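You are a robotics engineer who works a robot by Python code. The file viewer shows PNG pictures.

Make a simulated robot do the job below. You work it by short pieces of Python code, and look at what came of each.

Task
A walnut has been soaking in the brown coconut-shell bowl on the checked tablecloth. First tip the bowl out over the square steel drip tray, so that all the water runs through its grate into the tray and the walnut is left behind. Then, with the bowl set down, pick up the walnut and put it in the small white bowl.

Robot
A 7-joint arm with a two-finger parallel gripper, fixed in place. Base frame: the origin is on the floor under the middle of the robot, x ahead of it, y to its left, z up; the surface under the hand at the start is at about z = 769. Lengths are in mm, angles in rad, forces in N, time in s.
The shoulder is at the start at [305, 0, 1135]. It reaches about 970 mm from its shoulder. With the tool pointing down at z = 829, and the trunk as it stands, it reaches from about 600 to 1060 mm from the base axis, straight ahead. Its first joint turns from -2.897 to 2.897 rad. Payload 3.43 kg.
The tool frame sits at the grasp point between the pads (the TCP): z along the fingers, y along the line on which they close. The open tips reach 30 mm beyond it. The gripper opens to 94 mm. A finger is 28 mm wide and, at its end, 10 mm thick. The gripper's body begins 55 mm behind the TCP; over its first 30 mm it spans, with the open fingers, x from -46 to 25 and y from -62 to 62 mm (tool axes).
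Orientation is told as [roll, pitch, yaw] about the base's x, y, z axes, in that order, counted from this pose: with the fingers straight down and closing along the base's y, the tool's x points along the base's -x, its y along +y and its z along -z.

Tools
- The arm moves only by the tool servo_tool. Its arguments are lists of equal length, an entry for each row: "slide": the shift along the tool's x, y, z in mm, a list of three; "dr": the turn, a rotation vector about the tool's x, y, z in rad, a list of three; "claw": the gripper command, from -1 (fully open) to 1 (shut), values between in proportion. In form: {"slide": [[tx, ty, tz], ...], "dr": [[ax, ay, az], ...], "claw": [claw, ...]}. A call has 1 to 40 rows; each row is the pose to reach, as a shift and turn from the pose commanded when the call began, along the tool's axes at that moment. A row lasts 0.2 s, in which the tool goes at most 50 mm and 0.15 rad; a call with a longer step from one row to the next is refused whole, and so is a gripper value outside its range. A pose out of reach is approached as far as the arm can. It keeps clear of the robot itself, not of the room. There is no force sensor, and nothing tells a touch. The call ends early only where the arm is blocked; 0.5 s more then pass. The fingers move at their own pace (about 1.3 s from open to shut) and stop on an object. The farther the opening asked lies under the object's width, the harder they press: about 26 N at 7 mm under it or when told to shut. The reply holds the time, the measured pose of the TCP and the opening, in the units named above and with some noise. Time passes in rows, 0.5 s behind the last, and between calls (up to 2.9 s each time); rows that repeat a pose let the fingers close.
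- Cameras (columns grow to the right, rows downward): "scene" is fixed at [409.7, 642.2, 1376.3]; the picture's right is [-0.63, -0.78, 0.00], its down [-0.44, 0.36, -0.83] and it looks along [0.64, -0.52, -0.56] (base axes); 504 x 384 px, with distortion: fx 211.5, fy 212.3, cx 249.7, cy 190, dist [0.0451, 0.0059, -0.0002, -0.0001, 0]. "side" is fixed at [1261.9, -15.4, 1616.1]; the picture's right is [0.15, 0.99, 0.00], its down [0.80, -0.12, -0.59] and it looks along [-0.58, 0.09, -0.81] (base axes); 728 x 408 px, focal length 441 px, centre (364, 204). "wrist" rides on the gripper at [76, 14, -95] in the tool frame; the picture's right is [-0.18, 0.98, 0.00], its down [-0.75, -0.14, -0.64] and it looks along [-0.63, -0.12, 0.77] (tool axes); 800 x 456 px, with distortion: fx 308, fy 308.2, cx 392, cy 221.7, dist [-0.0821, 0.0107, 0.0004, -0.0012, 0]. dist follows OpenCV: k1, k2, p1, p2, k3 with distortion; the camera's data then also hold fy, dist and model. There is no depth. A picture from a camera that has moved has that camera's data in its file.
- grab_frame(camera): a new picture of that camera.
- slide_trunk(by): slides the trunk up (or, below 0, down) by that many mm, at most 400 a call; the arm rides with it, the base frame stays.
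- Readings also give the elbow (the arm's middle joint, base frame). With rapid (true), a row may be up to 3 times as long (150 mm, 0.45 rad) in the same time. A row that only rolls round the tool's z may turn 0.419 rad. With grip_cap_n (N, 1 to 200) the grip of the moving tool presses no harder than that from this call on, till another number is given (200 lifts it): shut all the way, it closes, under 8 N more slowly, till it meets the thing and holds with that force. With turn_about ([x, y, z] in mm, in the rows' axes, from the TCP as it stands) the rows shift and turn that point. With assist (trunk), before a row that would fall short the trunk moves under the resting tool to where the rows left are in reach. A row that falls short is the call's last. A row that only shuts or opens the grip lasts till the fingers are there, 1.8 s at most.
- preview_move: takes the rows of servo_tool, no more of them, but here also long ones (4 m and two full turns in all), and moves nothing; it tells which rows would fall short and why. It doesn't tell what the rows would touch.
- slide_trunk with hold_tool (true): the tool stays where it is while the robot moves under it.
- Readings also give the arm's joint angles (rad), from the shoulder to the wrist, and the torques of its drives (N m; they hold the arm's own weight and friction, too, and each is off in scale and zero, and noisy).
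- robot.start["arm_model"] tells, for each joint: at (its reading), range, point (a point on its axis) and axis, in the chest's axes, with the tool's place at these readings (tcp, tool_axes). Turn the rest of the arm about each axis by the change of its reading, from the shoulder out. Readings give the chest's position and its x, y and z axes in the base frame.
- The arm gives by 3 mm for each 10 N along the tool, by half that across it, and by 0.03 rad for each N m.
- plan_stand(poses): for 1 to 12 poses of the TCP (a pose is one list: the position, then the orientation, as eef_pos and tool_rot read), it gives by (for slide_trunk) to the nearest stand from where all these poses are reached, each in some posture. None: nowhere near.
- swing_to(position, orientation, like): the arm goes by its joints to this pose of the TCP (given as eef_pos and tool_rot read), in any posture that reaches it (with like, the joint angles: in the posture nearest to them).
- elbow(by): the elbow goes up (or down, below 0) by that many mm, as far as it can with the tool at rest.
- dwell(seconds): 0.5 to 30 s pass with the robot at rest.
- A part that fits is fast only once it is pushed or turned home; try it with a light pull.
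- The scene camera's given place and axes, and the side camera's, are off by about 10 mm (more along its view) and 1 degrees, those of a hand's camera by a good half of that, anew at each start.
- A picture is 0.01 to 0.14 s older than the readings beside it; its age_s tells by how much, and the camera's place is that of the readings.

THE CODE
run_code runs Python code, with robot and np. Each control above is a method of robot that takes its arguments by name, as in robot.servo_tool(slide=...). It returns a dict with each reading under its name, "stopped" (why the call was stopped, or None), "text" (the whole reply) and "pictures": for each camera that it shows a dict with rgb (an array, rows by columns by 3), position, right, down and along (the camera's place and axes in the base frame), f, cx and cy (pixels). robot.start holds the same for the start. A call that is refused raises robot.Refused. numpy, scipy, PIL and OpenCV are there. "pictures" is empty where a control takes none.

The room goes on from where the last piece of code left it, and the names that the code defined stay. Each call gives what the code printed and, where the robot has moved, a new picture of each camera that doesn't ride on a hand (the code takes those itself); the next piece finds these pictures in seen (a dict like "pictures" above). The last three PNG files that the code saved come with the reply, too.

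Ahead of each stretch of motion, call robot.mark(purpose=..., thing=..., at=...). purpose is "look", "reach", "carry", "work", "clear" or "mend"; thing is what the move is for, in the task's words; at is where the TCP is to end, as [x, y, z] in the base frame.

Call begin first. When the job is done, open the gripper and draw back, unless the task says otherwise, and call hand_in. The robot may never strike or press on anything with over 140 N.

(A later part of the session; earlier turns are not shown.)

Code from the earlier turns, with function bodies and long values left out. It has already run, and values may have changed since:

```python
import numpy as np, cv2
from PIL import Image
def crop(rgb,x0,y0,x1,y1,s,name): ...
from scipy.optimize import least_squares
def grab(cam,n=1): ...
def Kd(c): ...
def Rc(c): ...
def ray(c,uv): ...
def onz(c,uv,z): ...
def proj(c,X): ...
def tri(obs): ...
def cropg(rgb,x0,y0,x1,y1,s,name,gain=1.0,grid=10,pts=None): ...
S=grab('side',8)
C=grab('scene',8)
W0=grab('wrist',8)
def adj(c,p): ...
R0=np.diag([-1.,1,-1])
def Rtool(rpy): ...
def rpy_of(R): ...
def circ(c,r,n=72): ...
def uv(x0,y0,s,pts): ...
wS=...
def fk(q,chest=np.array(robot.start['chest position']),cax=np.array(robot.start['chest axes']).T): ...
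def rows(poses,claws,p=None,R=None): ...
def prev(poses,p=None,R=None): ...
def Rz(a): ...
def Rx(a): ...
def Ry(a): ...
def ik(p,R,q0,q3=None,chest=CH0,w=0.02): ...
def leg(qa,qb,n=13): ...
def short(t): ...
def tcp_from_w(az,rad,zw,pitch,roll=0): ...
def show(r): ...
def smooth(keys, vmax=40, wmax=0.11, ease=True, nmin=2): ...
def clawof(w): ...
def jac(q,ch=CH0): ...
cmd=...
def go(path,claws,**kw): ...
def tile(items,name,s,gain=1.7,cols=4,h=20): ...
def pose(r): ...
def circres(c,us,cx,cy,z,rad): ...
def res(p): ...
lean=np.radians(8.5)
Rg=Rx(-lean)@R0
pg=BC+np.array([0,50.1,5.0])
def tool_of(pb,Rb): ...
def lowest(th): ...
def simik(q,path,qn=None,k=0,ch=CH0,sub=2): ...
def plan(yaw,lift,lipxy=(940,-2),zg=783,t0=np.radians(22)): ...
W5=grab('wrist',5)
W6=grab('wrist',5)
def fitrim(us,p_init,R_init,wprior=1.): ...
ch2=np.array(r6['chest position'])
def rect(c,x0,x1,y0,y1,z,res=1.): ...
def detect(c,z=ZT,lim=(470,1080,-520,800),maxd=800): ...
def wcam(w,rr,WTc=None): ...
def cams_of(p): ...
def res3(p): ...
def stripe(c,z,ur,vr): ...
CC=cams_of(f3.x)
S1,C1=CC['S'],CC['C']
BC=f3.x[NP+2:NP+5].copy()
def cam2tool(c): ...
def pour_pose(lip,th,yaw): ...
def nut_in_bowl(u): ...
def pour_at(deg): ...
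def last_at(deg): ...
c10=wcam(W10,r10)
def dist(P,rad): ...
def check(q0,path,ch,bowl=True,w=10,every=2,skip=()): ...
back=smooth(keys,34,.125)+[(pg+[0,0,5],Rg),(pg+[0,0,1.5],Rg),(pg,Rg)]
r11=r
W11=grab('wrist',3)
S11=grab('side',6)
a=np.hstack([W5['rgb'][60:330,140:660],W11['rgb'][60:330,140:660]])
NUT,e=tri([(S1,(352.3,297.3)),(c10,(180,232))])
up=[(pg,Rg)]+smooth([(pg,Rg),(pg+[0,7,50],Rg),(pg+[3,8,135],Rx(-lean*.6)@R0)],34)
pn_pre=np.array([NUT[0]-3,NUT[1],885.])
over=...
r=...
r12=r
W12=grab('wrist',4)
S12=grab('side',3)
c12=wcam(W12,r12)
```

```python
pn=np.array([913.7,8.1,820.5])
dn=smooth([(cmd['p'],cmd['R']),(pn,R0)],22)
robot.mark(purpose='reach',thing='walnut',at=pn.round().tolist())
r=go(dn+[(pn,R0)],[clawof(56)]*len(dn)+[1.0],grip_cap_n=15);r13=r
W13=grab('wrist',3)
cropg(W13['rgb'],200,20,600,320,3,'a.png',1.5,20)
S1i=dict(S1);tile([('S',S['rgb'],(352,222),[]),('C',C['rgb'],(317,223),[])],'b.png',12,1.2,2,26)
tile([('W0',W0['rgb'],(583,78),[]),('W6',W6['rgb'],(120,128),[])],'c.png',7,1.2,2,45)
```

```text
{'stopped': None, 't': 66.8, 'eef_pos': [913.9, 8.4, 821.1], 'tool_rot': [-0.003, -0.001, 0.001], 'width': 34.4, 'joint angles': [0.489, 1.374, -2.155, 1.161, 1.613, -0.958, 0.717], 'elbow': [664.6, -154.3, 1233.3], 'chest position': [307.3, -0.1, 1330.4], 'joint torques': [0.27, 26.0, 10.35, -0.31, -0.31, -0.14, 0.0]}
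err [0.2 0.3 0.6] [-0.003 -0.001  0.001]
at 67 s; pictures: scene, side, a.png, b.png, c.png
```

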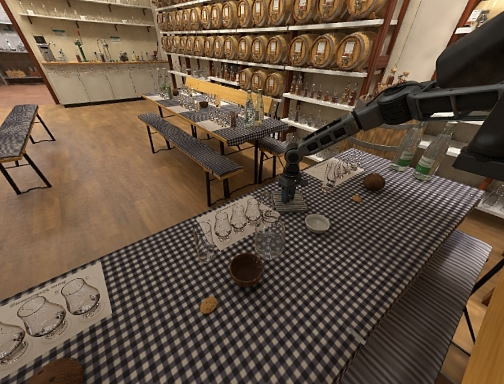

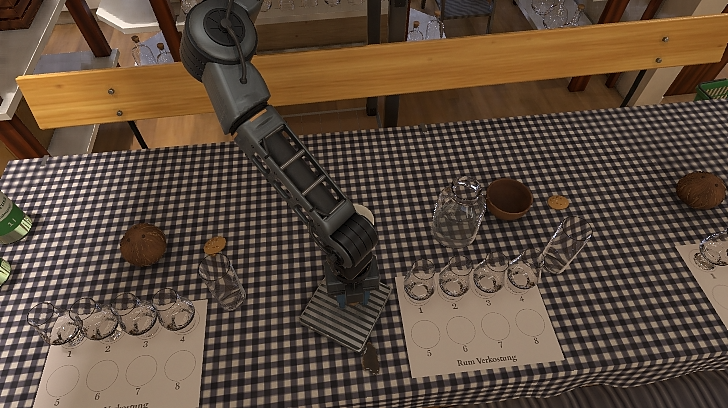

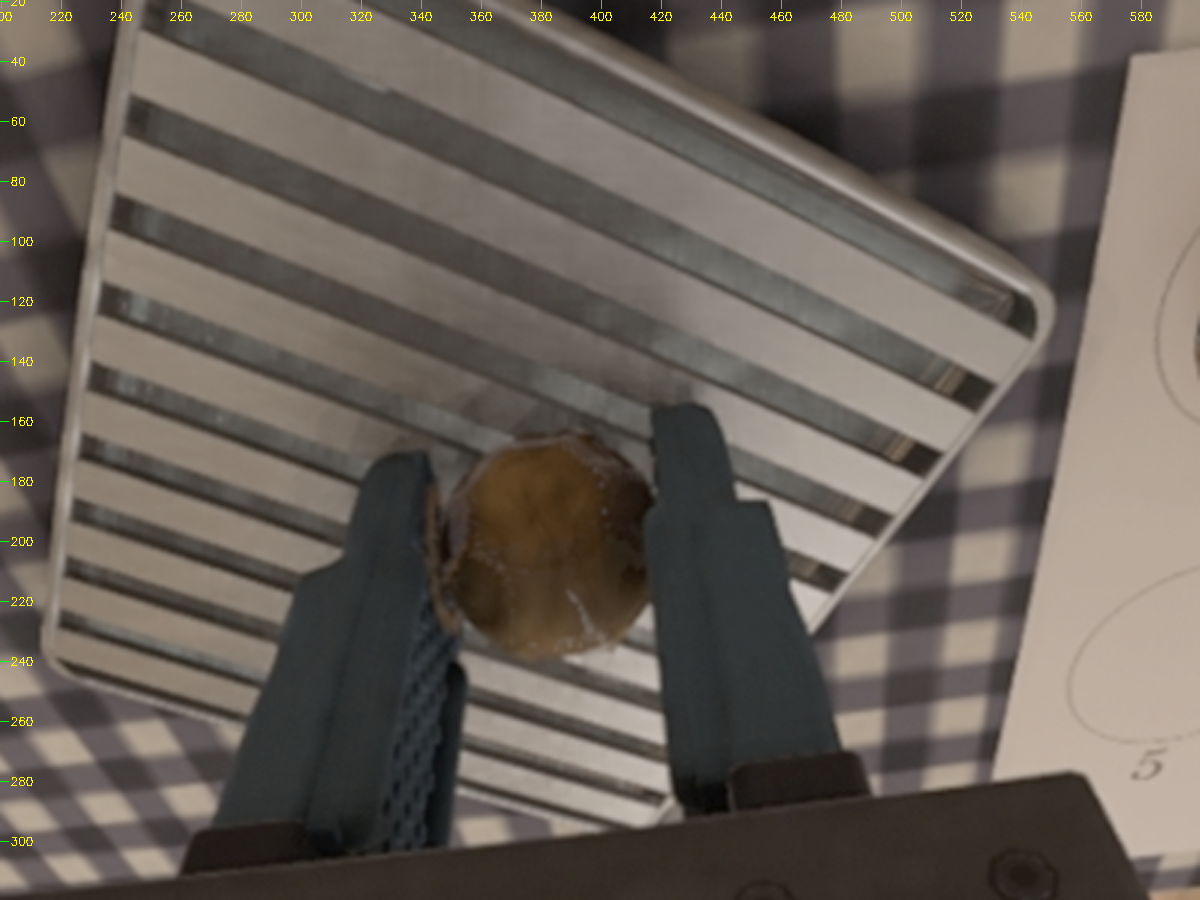

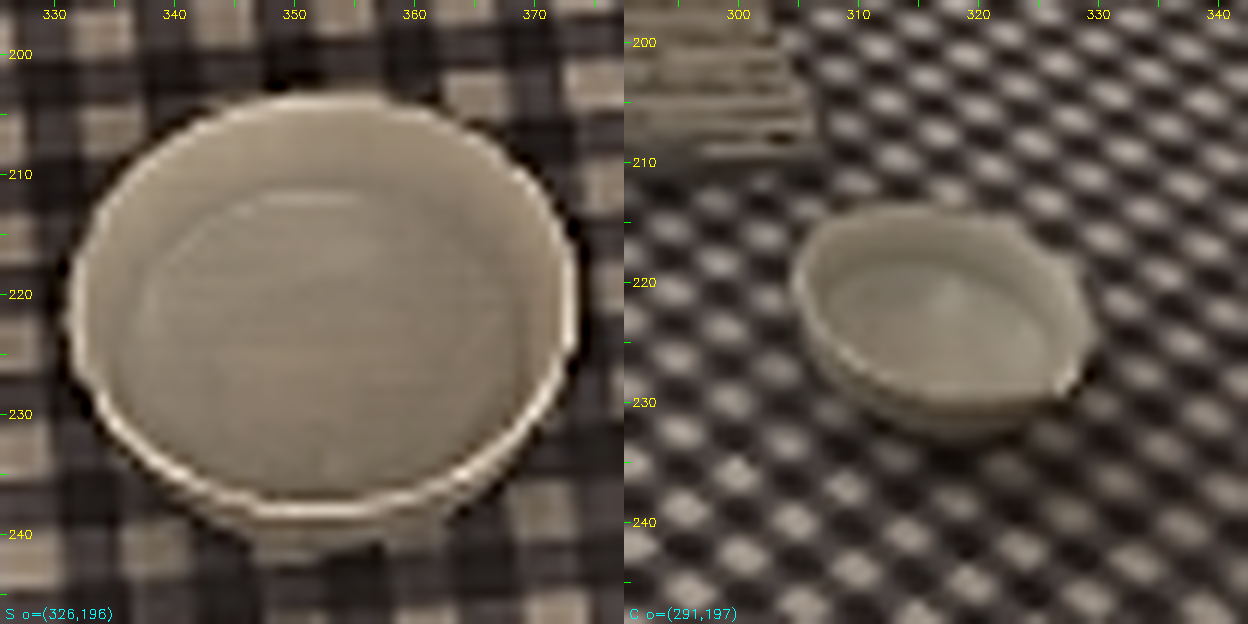

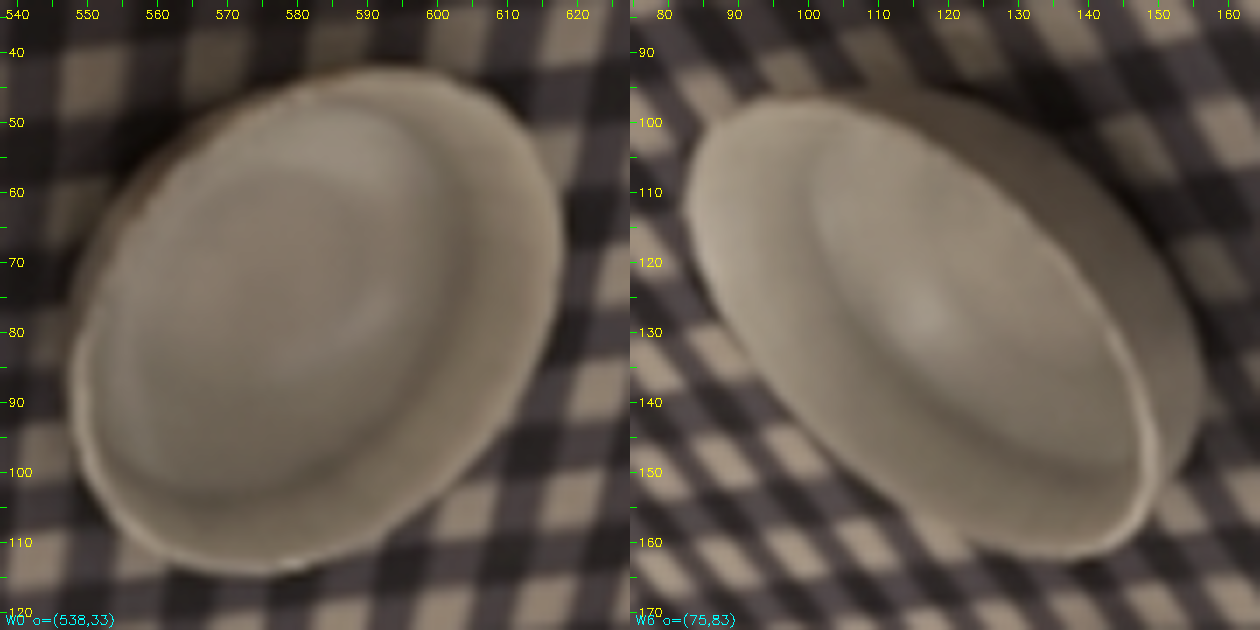

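```python
rimw={'S':wS,'W':uv(538,33,7,[(70,400),(110,250),(220,130),(380,68),(500,100),(563,230),(520,400),(400,525),(260,575),(130,535)]),'W6':uv(75,83,7,[(58,190),(90,118),(170,98),(300,140),(440,260),(525,420),(510,530),(430,560),(280,510),(130,370)])}
ff=least_squares(lambda p:np.concatenate([circres(CC[k],u,*p) for k,u in rimw.items()]),[730,35,800,48]);print('rim',ff.x.round(1),np.abs(ff.fun).max().round(1));WB=ff.x[:3]
ring={'S':[(352,210.8),(336,224),(369,224),(341,214.5),(364,214.5)],'W6':[(100.5,112),(109,133),(122,144),(138,151)],'W':[(604,68),(596,92),(580,102),(565,104)]}
ff=least_squares(lambda p:np.concatenate([circres(CC[k],u,WB[0],WB[1],*p) for k,u in ring.items()]),[780,38]);print('ring z,r',ff.x.round(1),np.abs(ff.fun).max().round(1))
pw=np.array([WB[0],WB[1],812.5])
car=smooth([(cmd['p'],R0),(pn+[-6,1,38],R0),(np.array([822,21,882.]),R0),(pw+[8,-1,52],R0),(pw+[0,0,8],R0)],28)+[(pw+[0,0,2.5],R0),(pw,R0)]
print(len(car),short(prev(car)));print([p.round().tolist() for p,_ in car])
o=check(r13['joint angles'],car,np.array(r13['chest position']),bowl=False,w=45,skip=('table','tray','white'),every=4)
```

```text
rim [730.7  33.4 801.7  48.3] 2.0
ring z,r [785.3  38.7] 3.4
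14 OK
[[913.0, 8.0, 829.0], [911.0, 9.0, 847.0], [898.0, 10.0, 869.0], [874.0, 14.0, 879.0], [847.0, 18.0, 881.0], [821.0, 21.0, 882.0], [794.0, 25.0, 883.0], [768.0, 28.0, 881.0], [744.0, 32.0, 871.0], [733.0, 33.0, 847.0], [731.0, 33.0, 829.0], [731.0, 33.0, 820.0], [731.0, 33.0, 815.0], [731.0, 33.0, 812.0]]
0 [913.   8. 829.] [ 0.49  1.38 -2.15  1.17  1.62 -0.97  0.72] err 0.0 elb [ 666. -157. 1236.] [(45, 'body-g1'), (59, 'fing-g1'), (68, 'wrist-g1')]
4 [847.  18. 881.] [ 0.61  1.53 -2.19  1.56  1.53 -0.95  0.98] err 0.0 elb [ 654. -203. 1294.] [(64, 'body-g1'), (67, 'fing-g1'), (102, 'wrist-g1')]
8 [744.  32. 871.] [ 0.67  1.56 -2.27  1.89  1.29 -0.92  1.32] err 0.0 elb [ 639. -228. 1301.] [(108, 'body-g1'), (121, 'body-carafe'), (134, 'fing-carafe')]
12 [731.  33. 815.] [ 0.65  1.46 -2.34  1.82  1.19 -0.88  1.35] err 0.0 elb [ 638. -219. 1259.] [(110, 'body-g1'), (113, 'body-carafe'), (132, 'fing-carafe')]
13 [731.  33. 812.] [ 0.65  1.45 -2.34  1.82  1.19 -0.88  1.35] err 0.0 elb [ 638. -218. 1257.] [(110, 'body-g1'), (113, 'body-carafe'), (132, 'fing-carafe')]
at 67 s; pictures: scene, side
```

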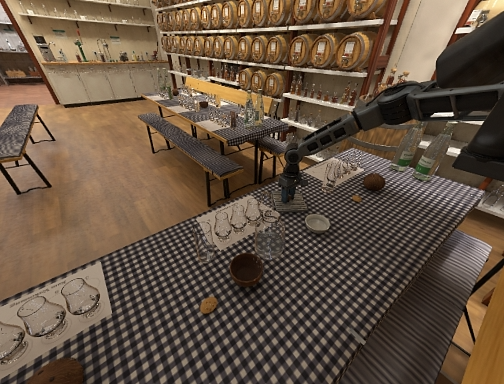

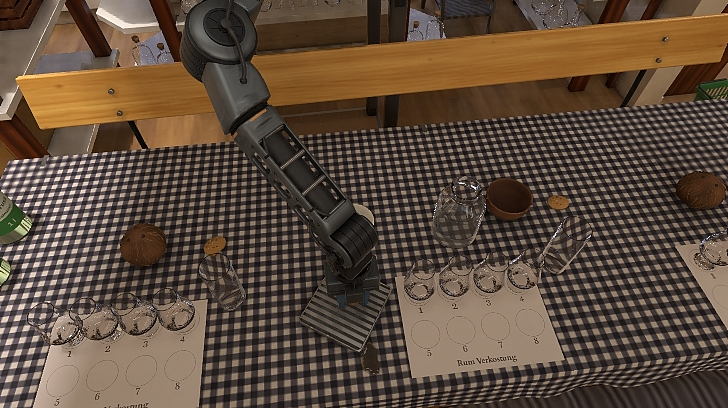

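```python
pw=np.array([WB[0],WB[1],814.5])
car=smooth([(cmd['p'],R0),(pn+[-7,1,32],R0),(np.array([822,21,874.]),R0),(pw+[9,-1,44],R0),(pw+[0,0,4],R0)],27)+[(pw,R0)]
robot.mark(purpose='carry',thing='walnut',at=pw.round().tolist())
r=go(car,1.0);r14=r
W14=grab('wrist',3);c14=wcam(W14,r14)
cropg(W14['rgb'],200,20,600,320,3,'a.png',1.3,20,pts=np.vstack([proj(c14,circ(WB,48.3)),proj(c14,circ([*WB[:2],785],38.7))]))
```

```text
{'stopped': None, 't': 69.9, 'eef_pos': [730.2, 34.6, 813.2], 'tool_rot': [-0.003, -0.001, 0.001], 'width': 34.1, 'joint angles': [0.705, 1.407, -2.272, 1.836, 1.161, -0.963, 1.321], 'elbow': [625.2, -232.7, 1236.8], 'chest position': [307.1, -0.6, 1327.7], 'joint torques': [0.78, 20.75, 10.33, 2.43, -0.29, -0.27, 0.04]}
err [-0.5  1.2 -1.3] [-0.003 -0.001  0.001]
at 70 s; pictures: scene, side, a.png
```

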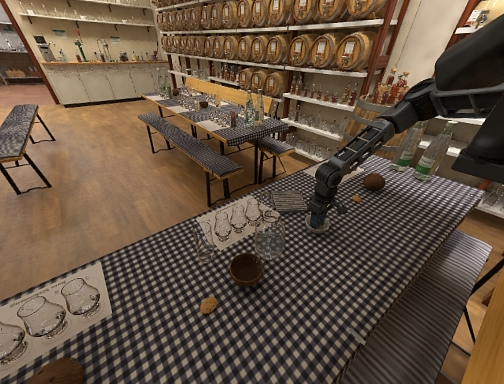

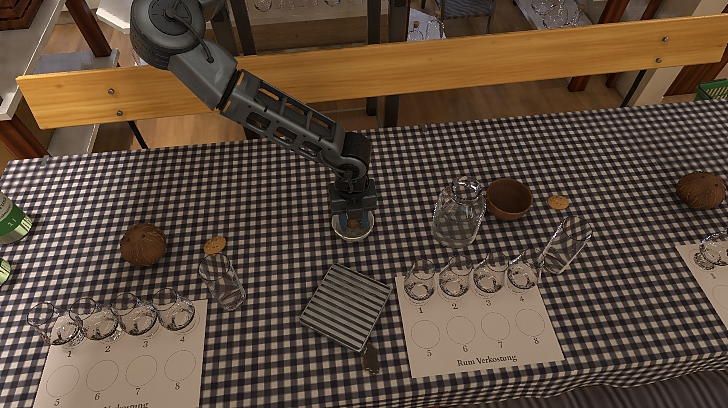

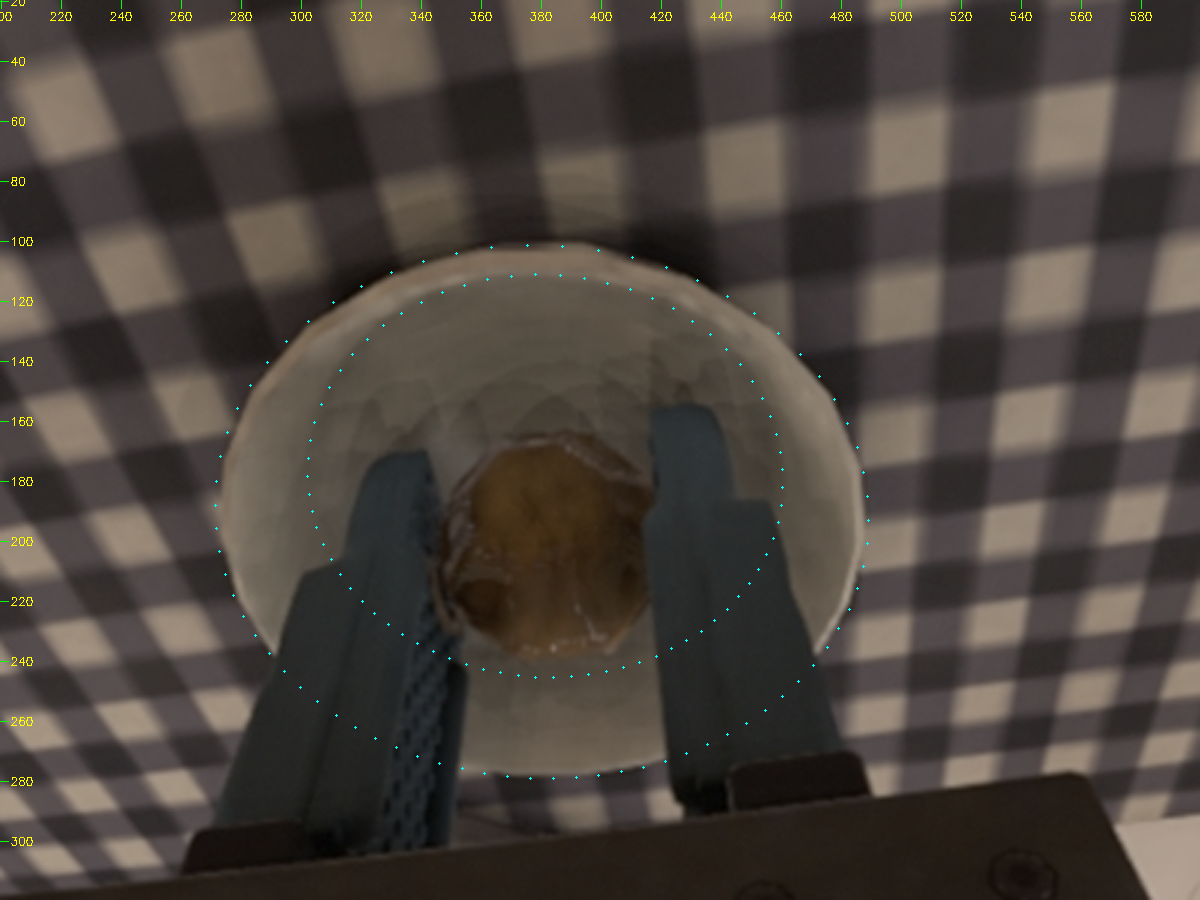

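```python
pe=np.array([712,20,965.])
upp=smooth([(pw,R0),(pw+[0,0,55],R0),(pe,R0)],32)
cl=[clawof(43)]+[clawof(43) if p[2]<870 else -1 for p,_ in upp]
print(short(prev(upp)),cl)
robot.mark(purpose='clear',thing='walnut',at=pe.round().tolist())
r=go([(pw,R0)]+upp,cl,grip_cap_n=200);r15=r
W15=grab('wrist',3);S15=grab('side',6);C15=grab('scene',6)
cropg(W15['rgb'],0,0,800,456,2,'a.png',1.4,0)
cropg(S15['rgb'],280,150,620,390,4,'b.png',1.4,0)
d=np.abs(S15['rgb'].astype(int)-S['rgb'].astype(int)).max(2);Image.fromarray(cv2.resize(np.clip(d*4,0,255).astype(np.uint8),None,fx=2,fy=2)).save('c.png')
print(r['width'])
```

```text
OK [0.08510638297872342, 0.08510638297872342, 0.08510638297872342, -1, -1, -1, -1, -1]
{'stopped': None, 't': 72.4, 'eef_pos': [711.5, 20.4, 966.0], 'tool_rot': [-0.001, -0.001, 0.001], 'width': 94.0, 'joint angles': [0.824, 1.682, -2.096, 2.147, 1.365, -1.072, 1.344], 'elbow': [602.1, -272.1, 1347.3], 'chest position': [306.8, -0.6, 1324.3], 'joint torques': [-0.24, 18.63, 11.06, 0.48, -0.17, -0.18, -0.04]}
err [-0.5  0.4  1. ] [-0.001 -0.001  0.001]
94.0
at 72 s; pictures: scene, side, a.png, b.png, c.png
```

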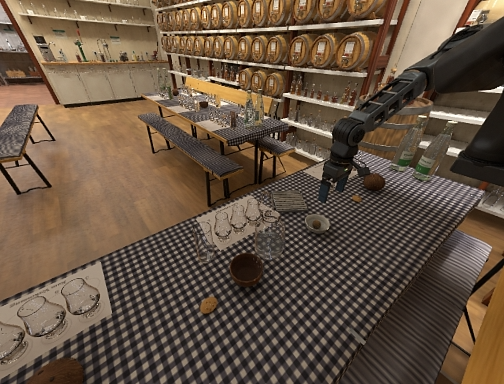

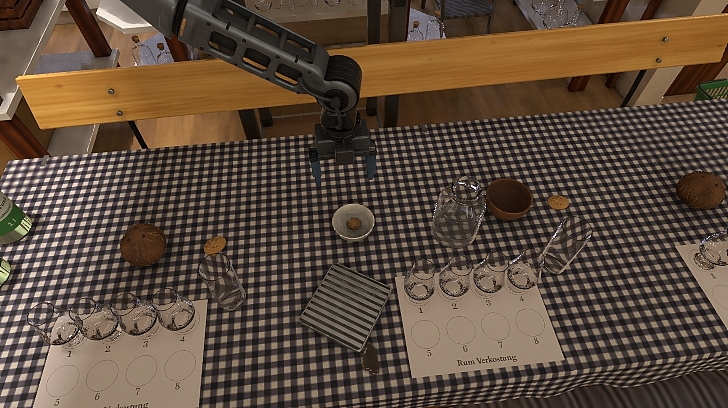

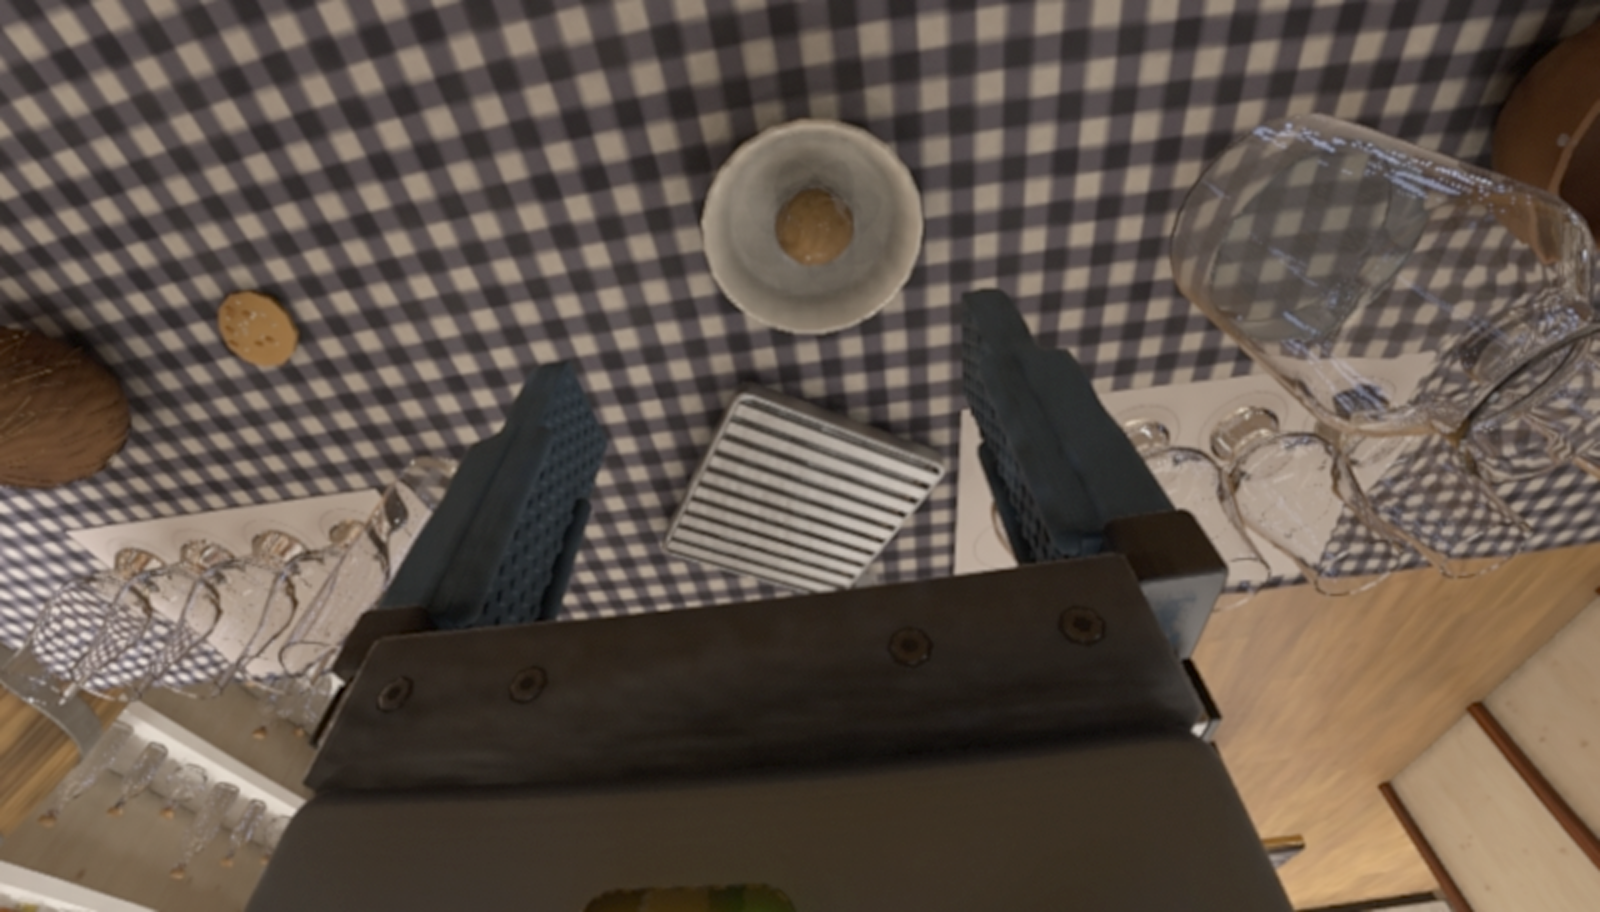

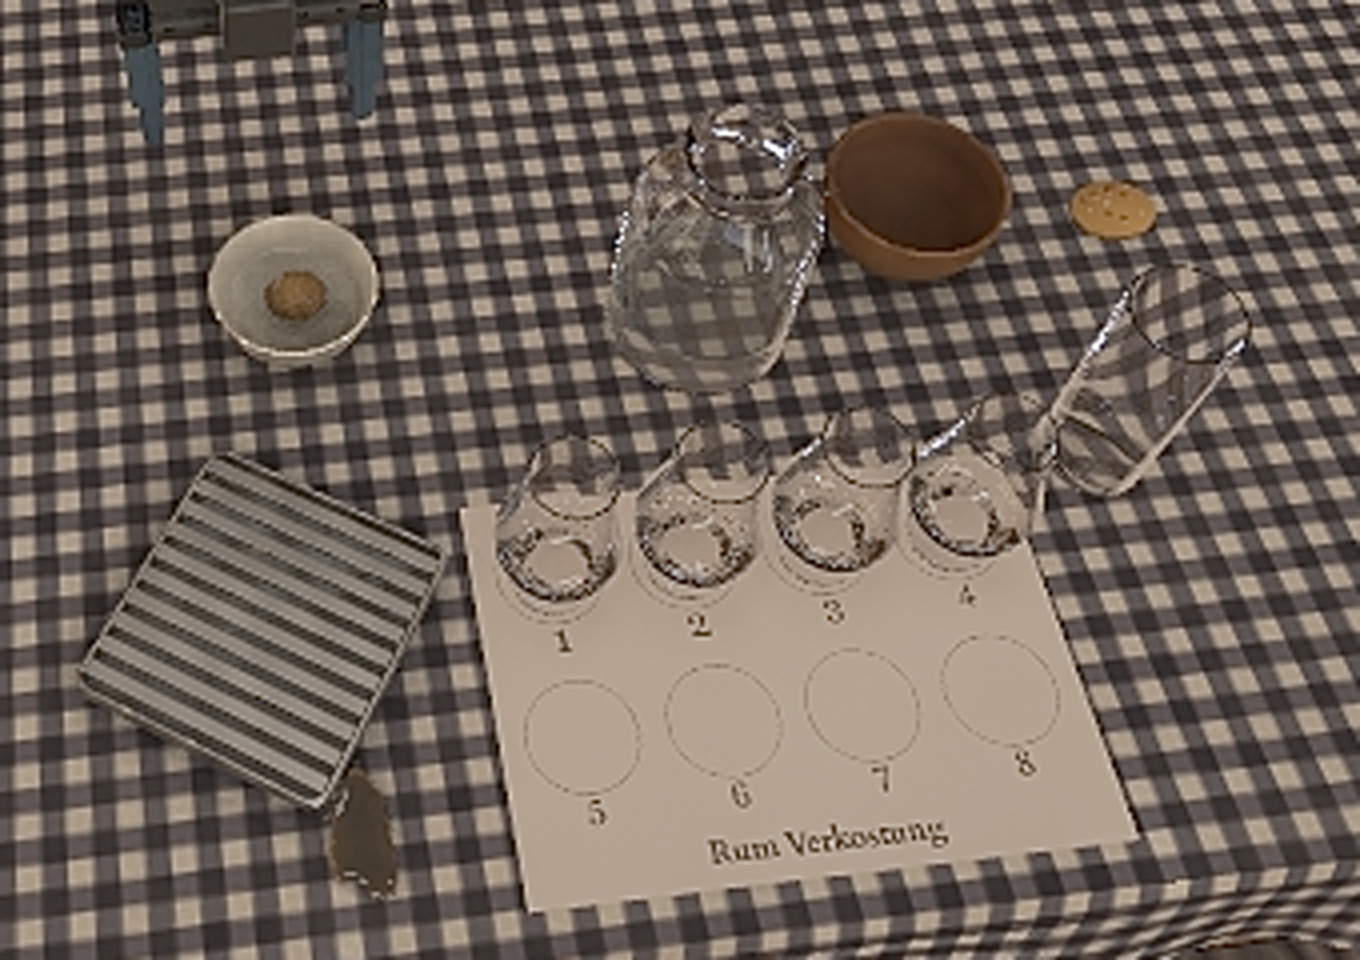

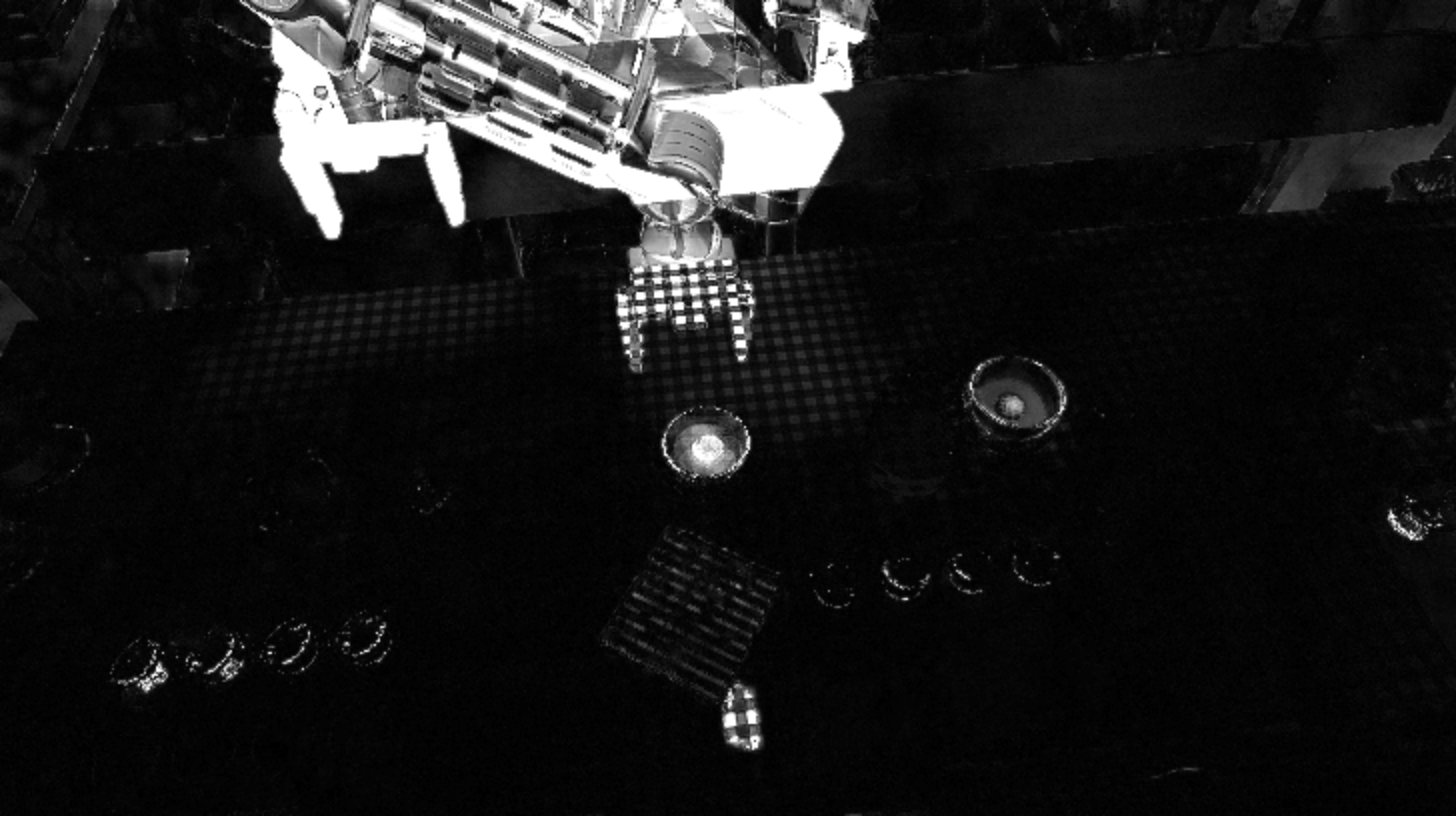

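Request:
hand_in()

```text
Handed in.
```

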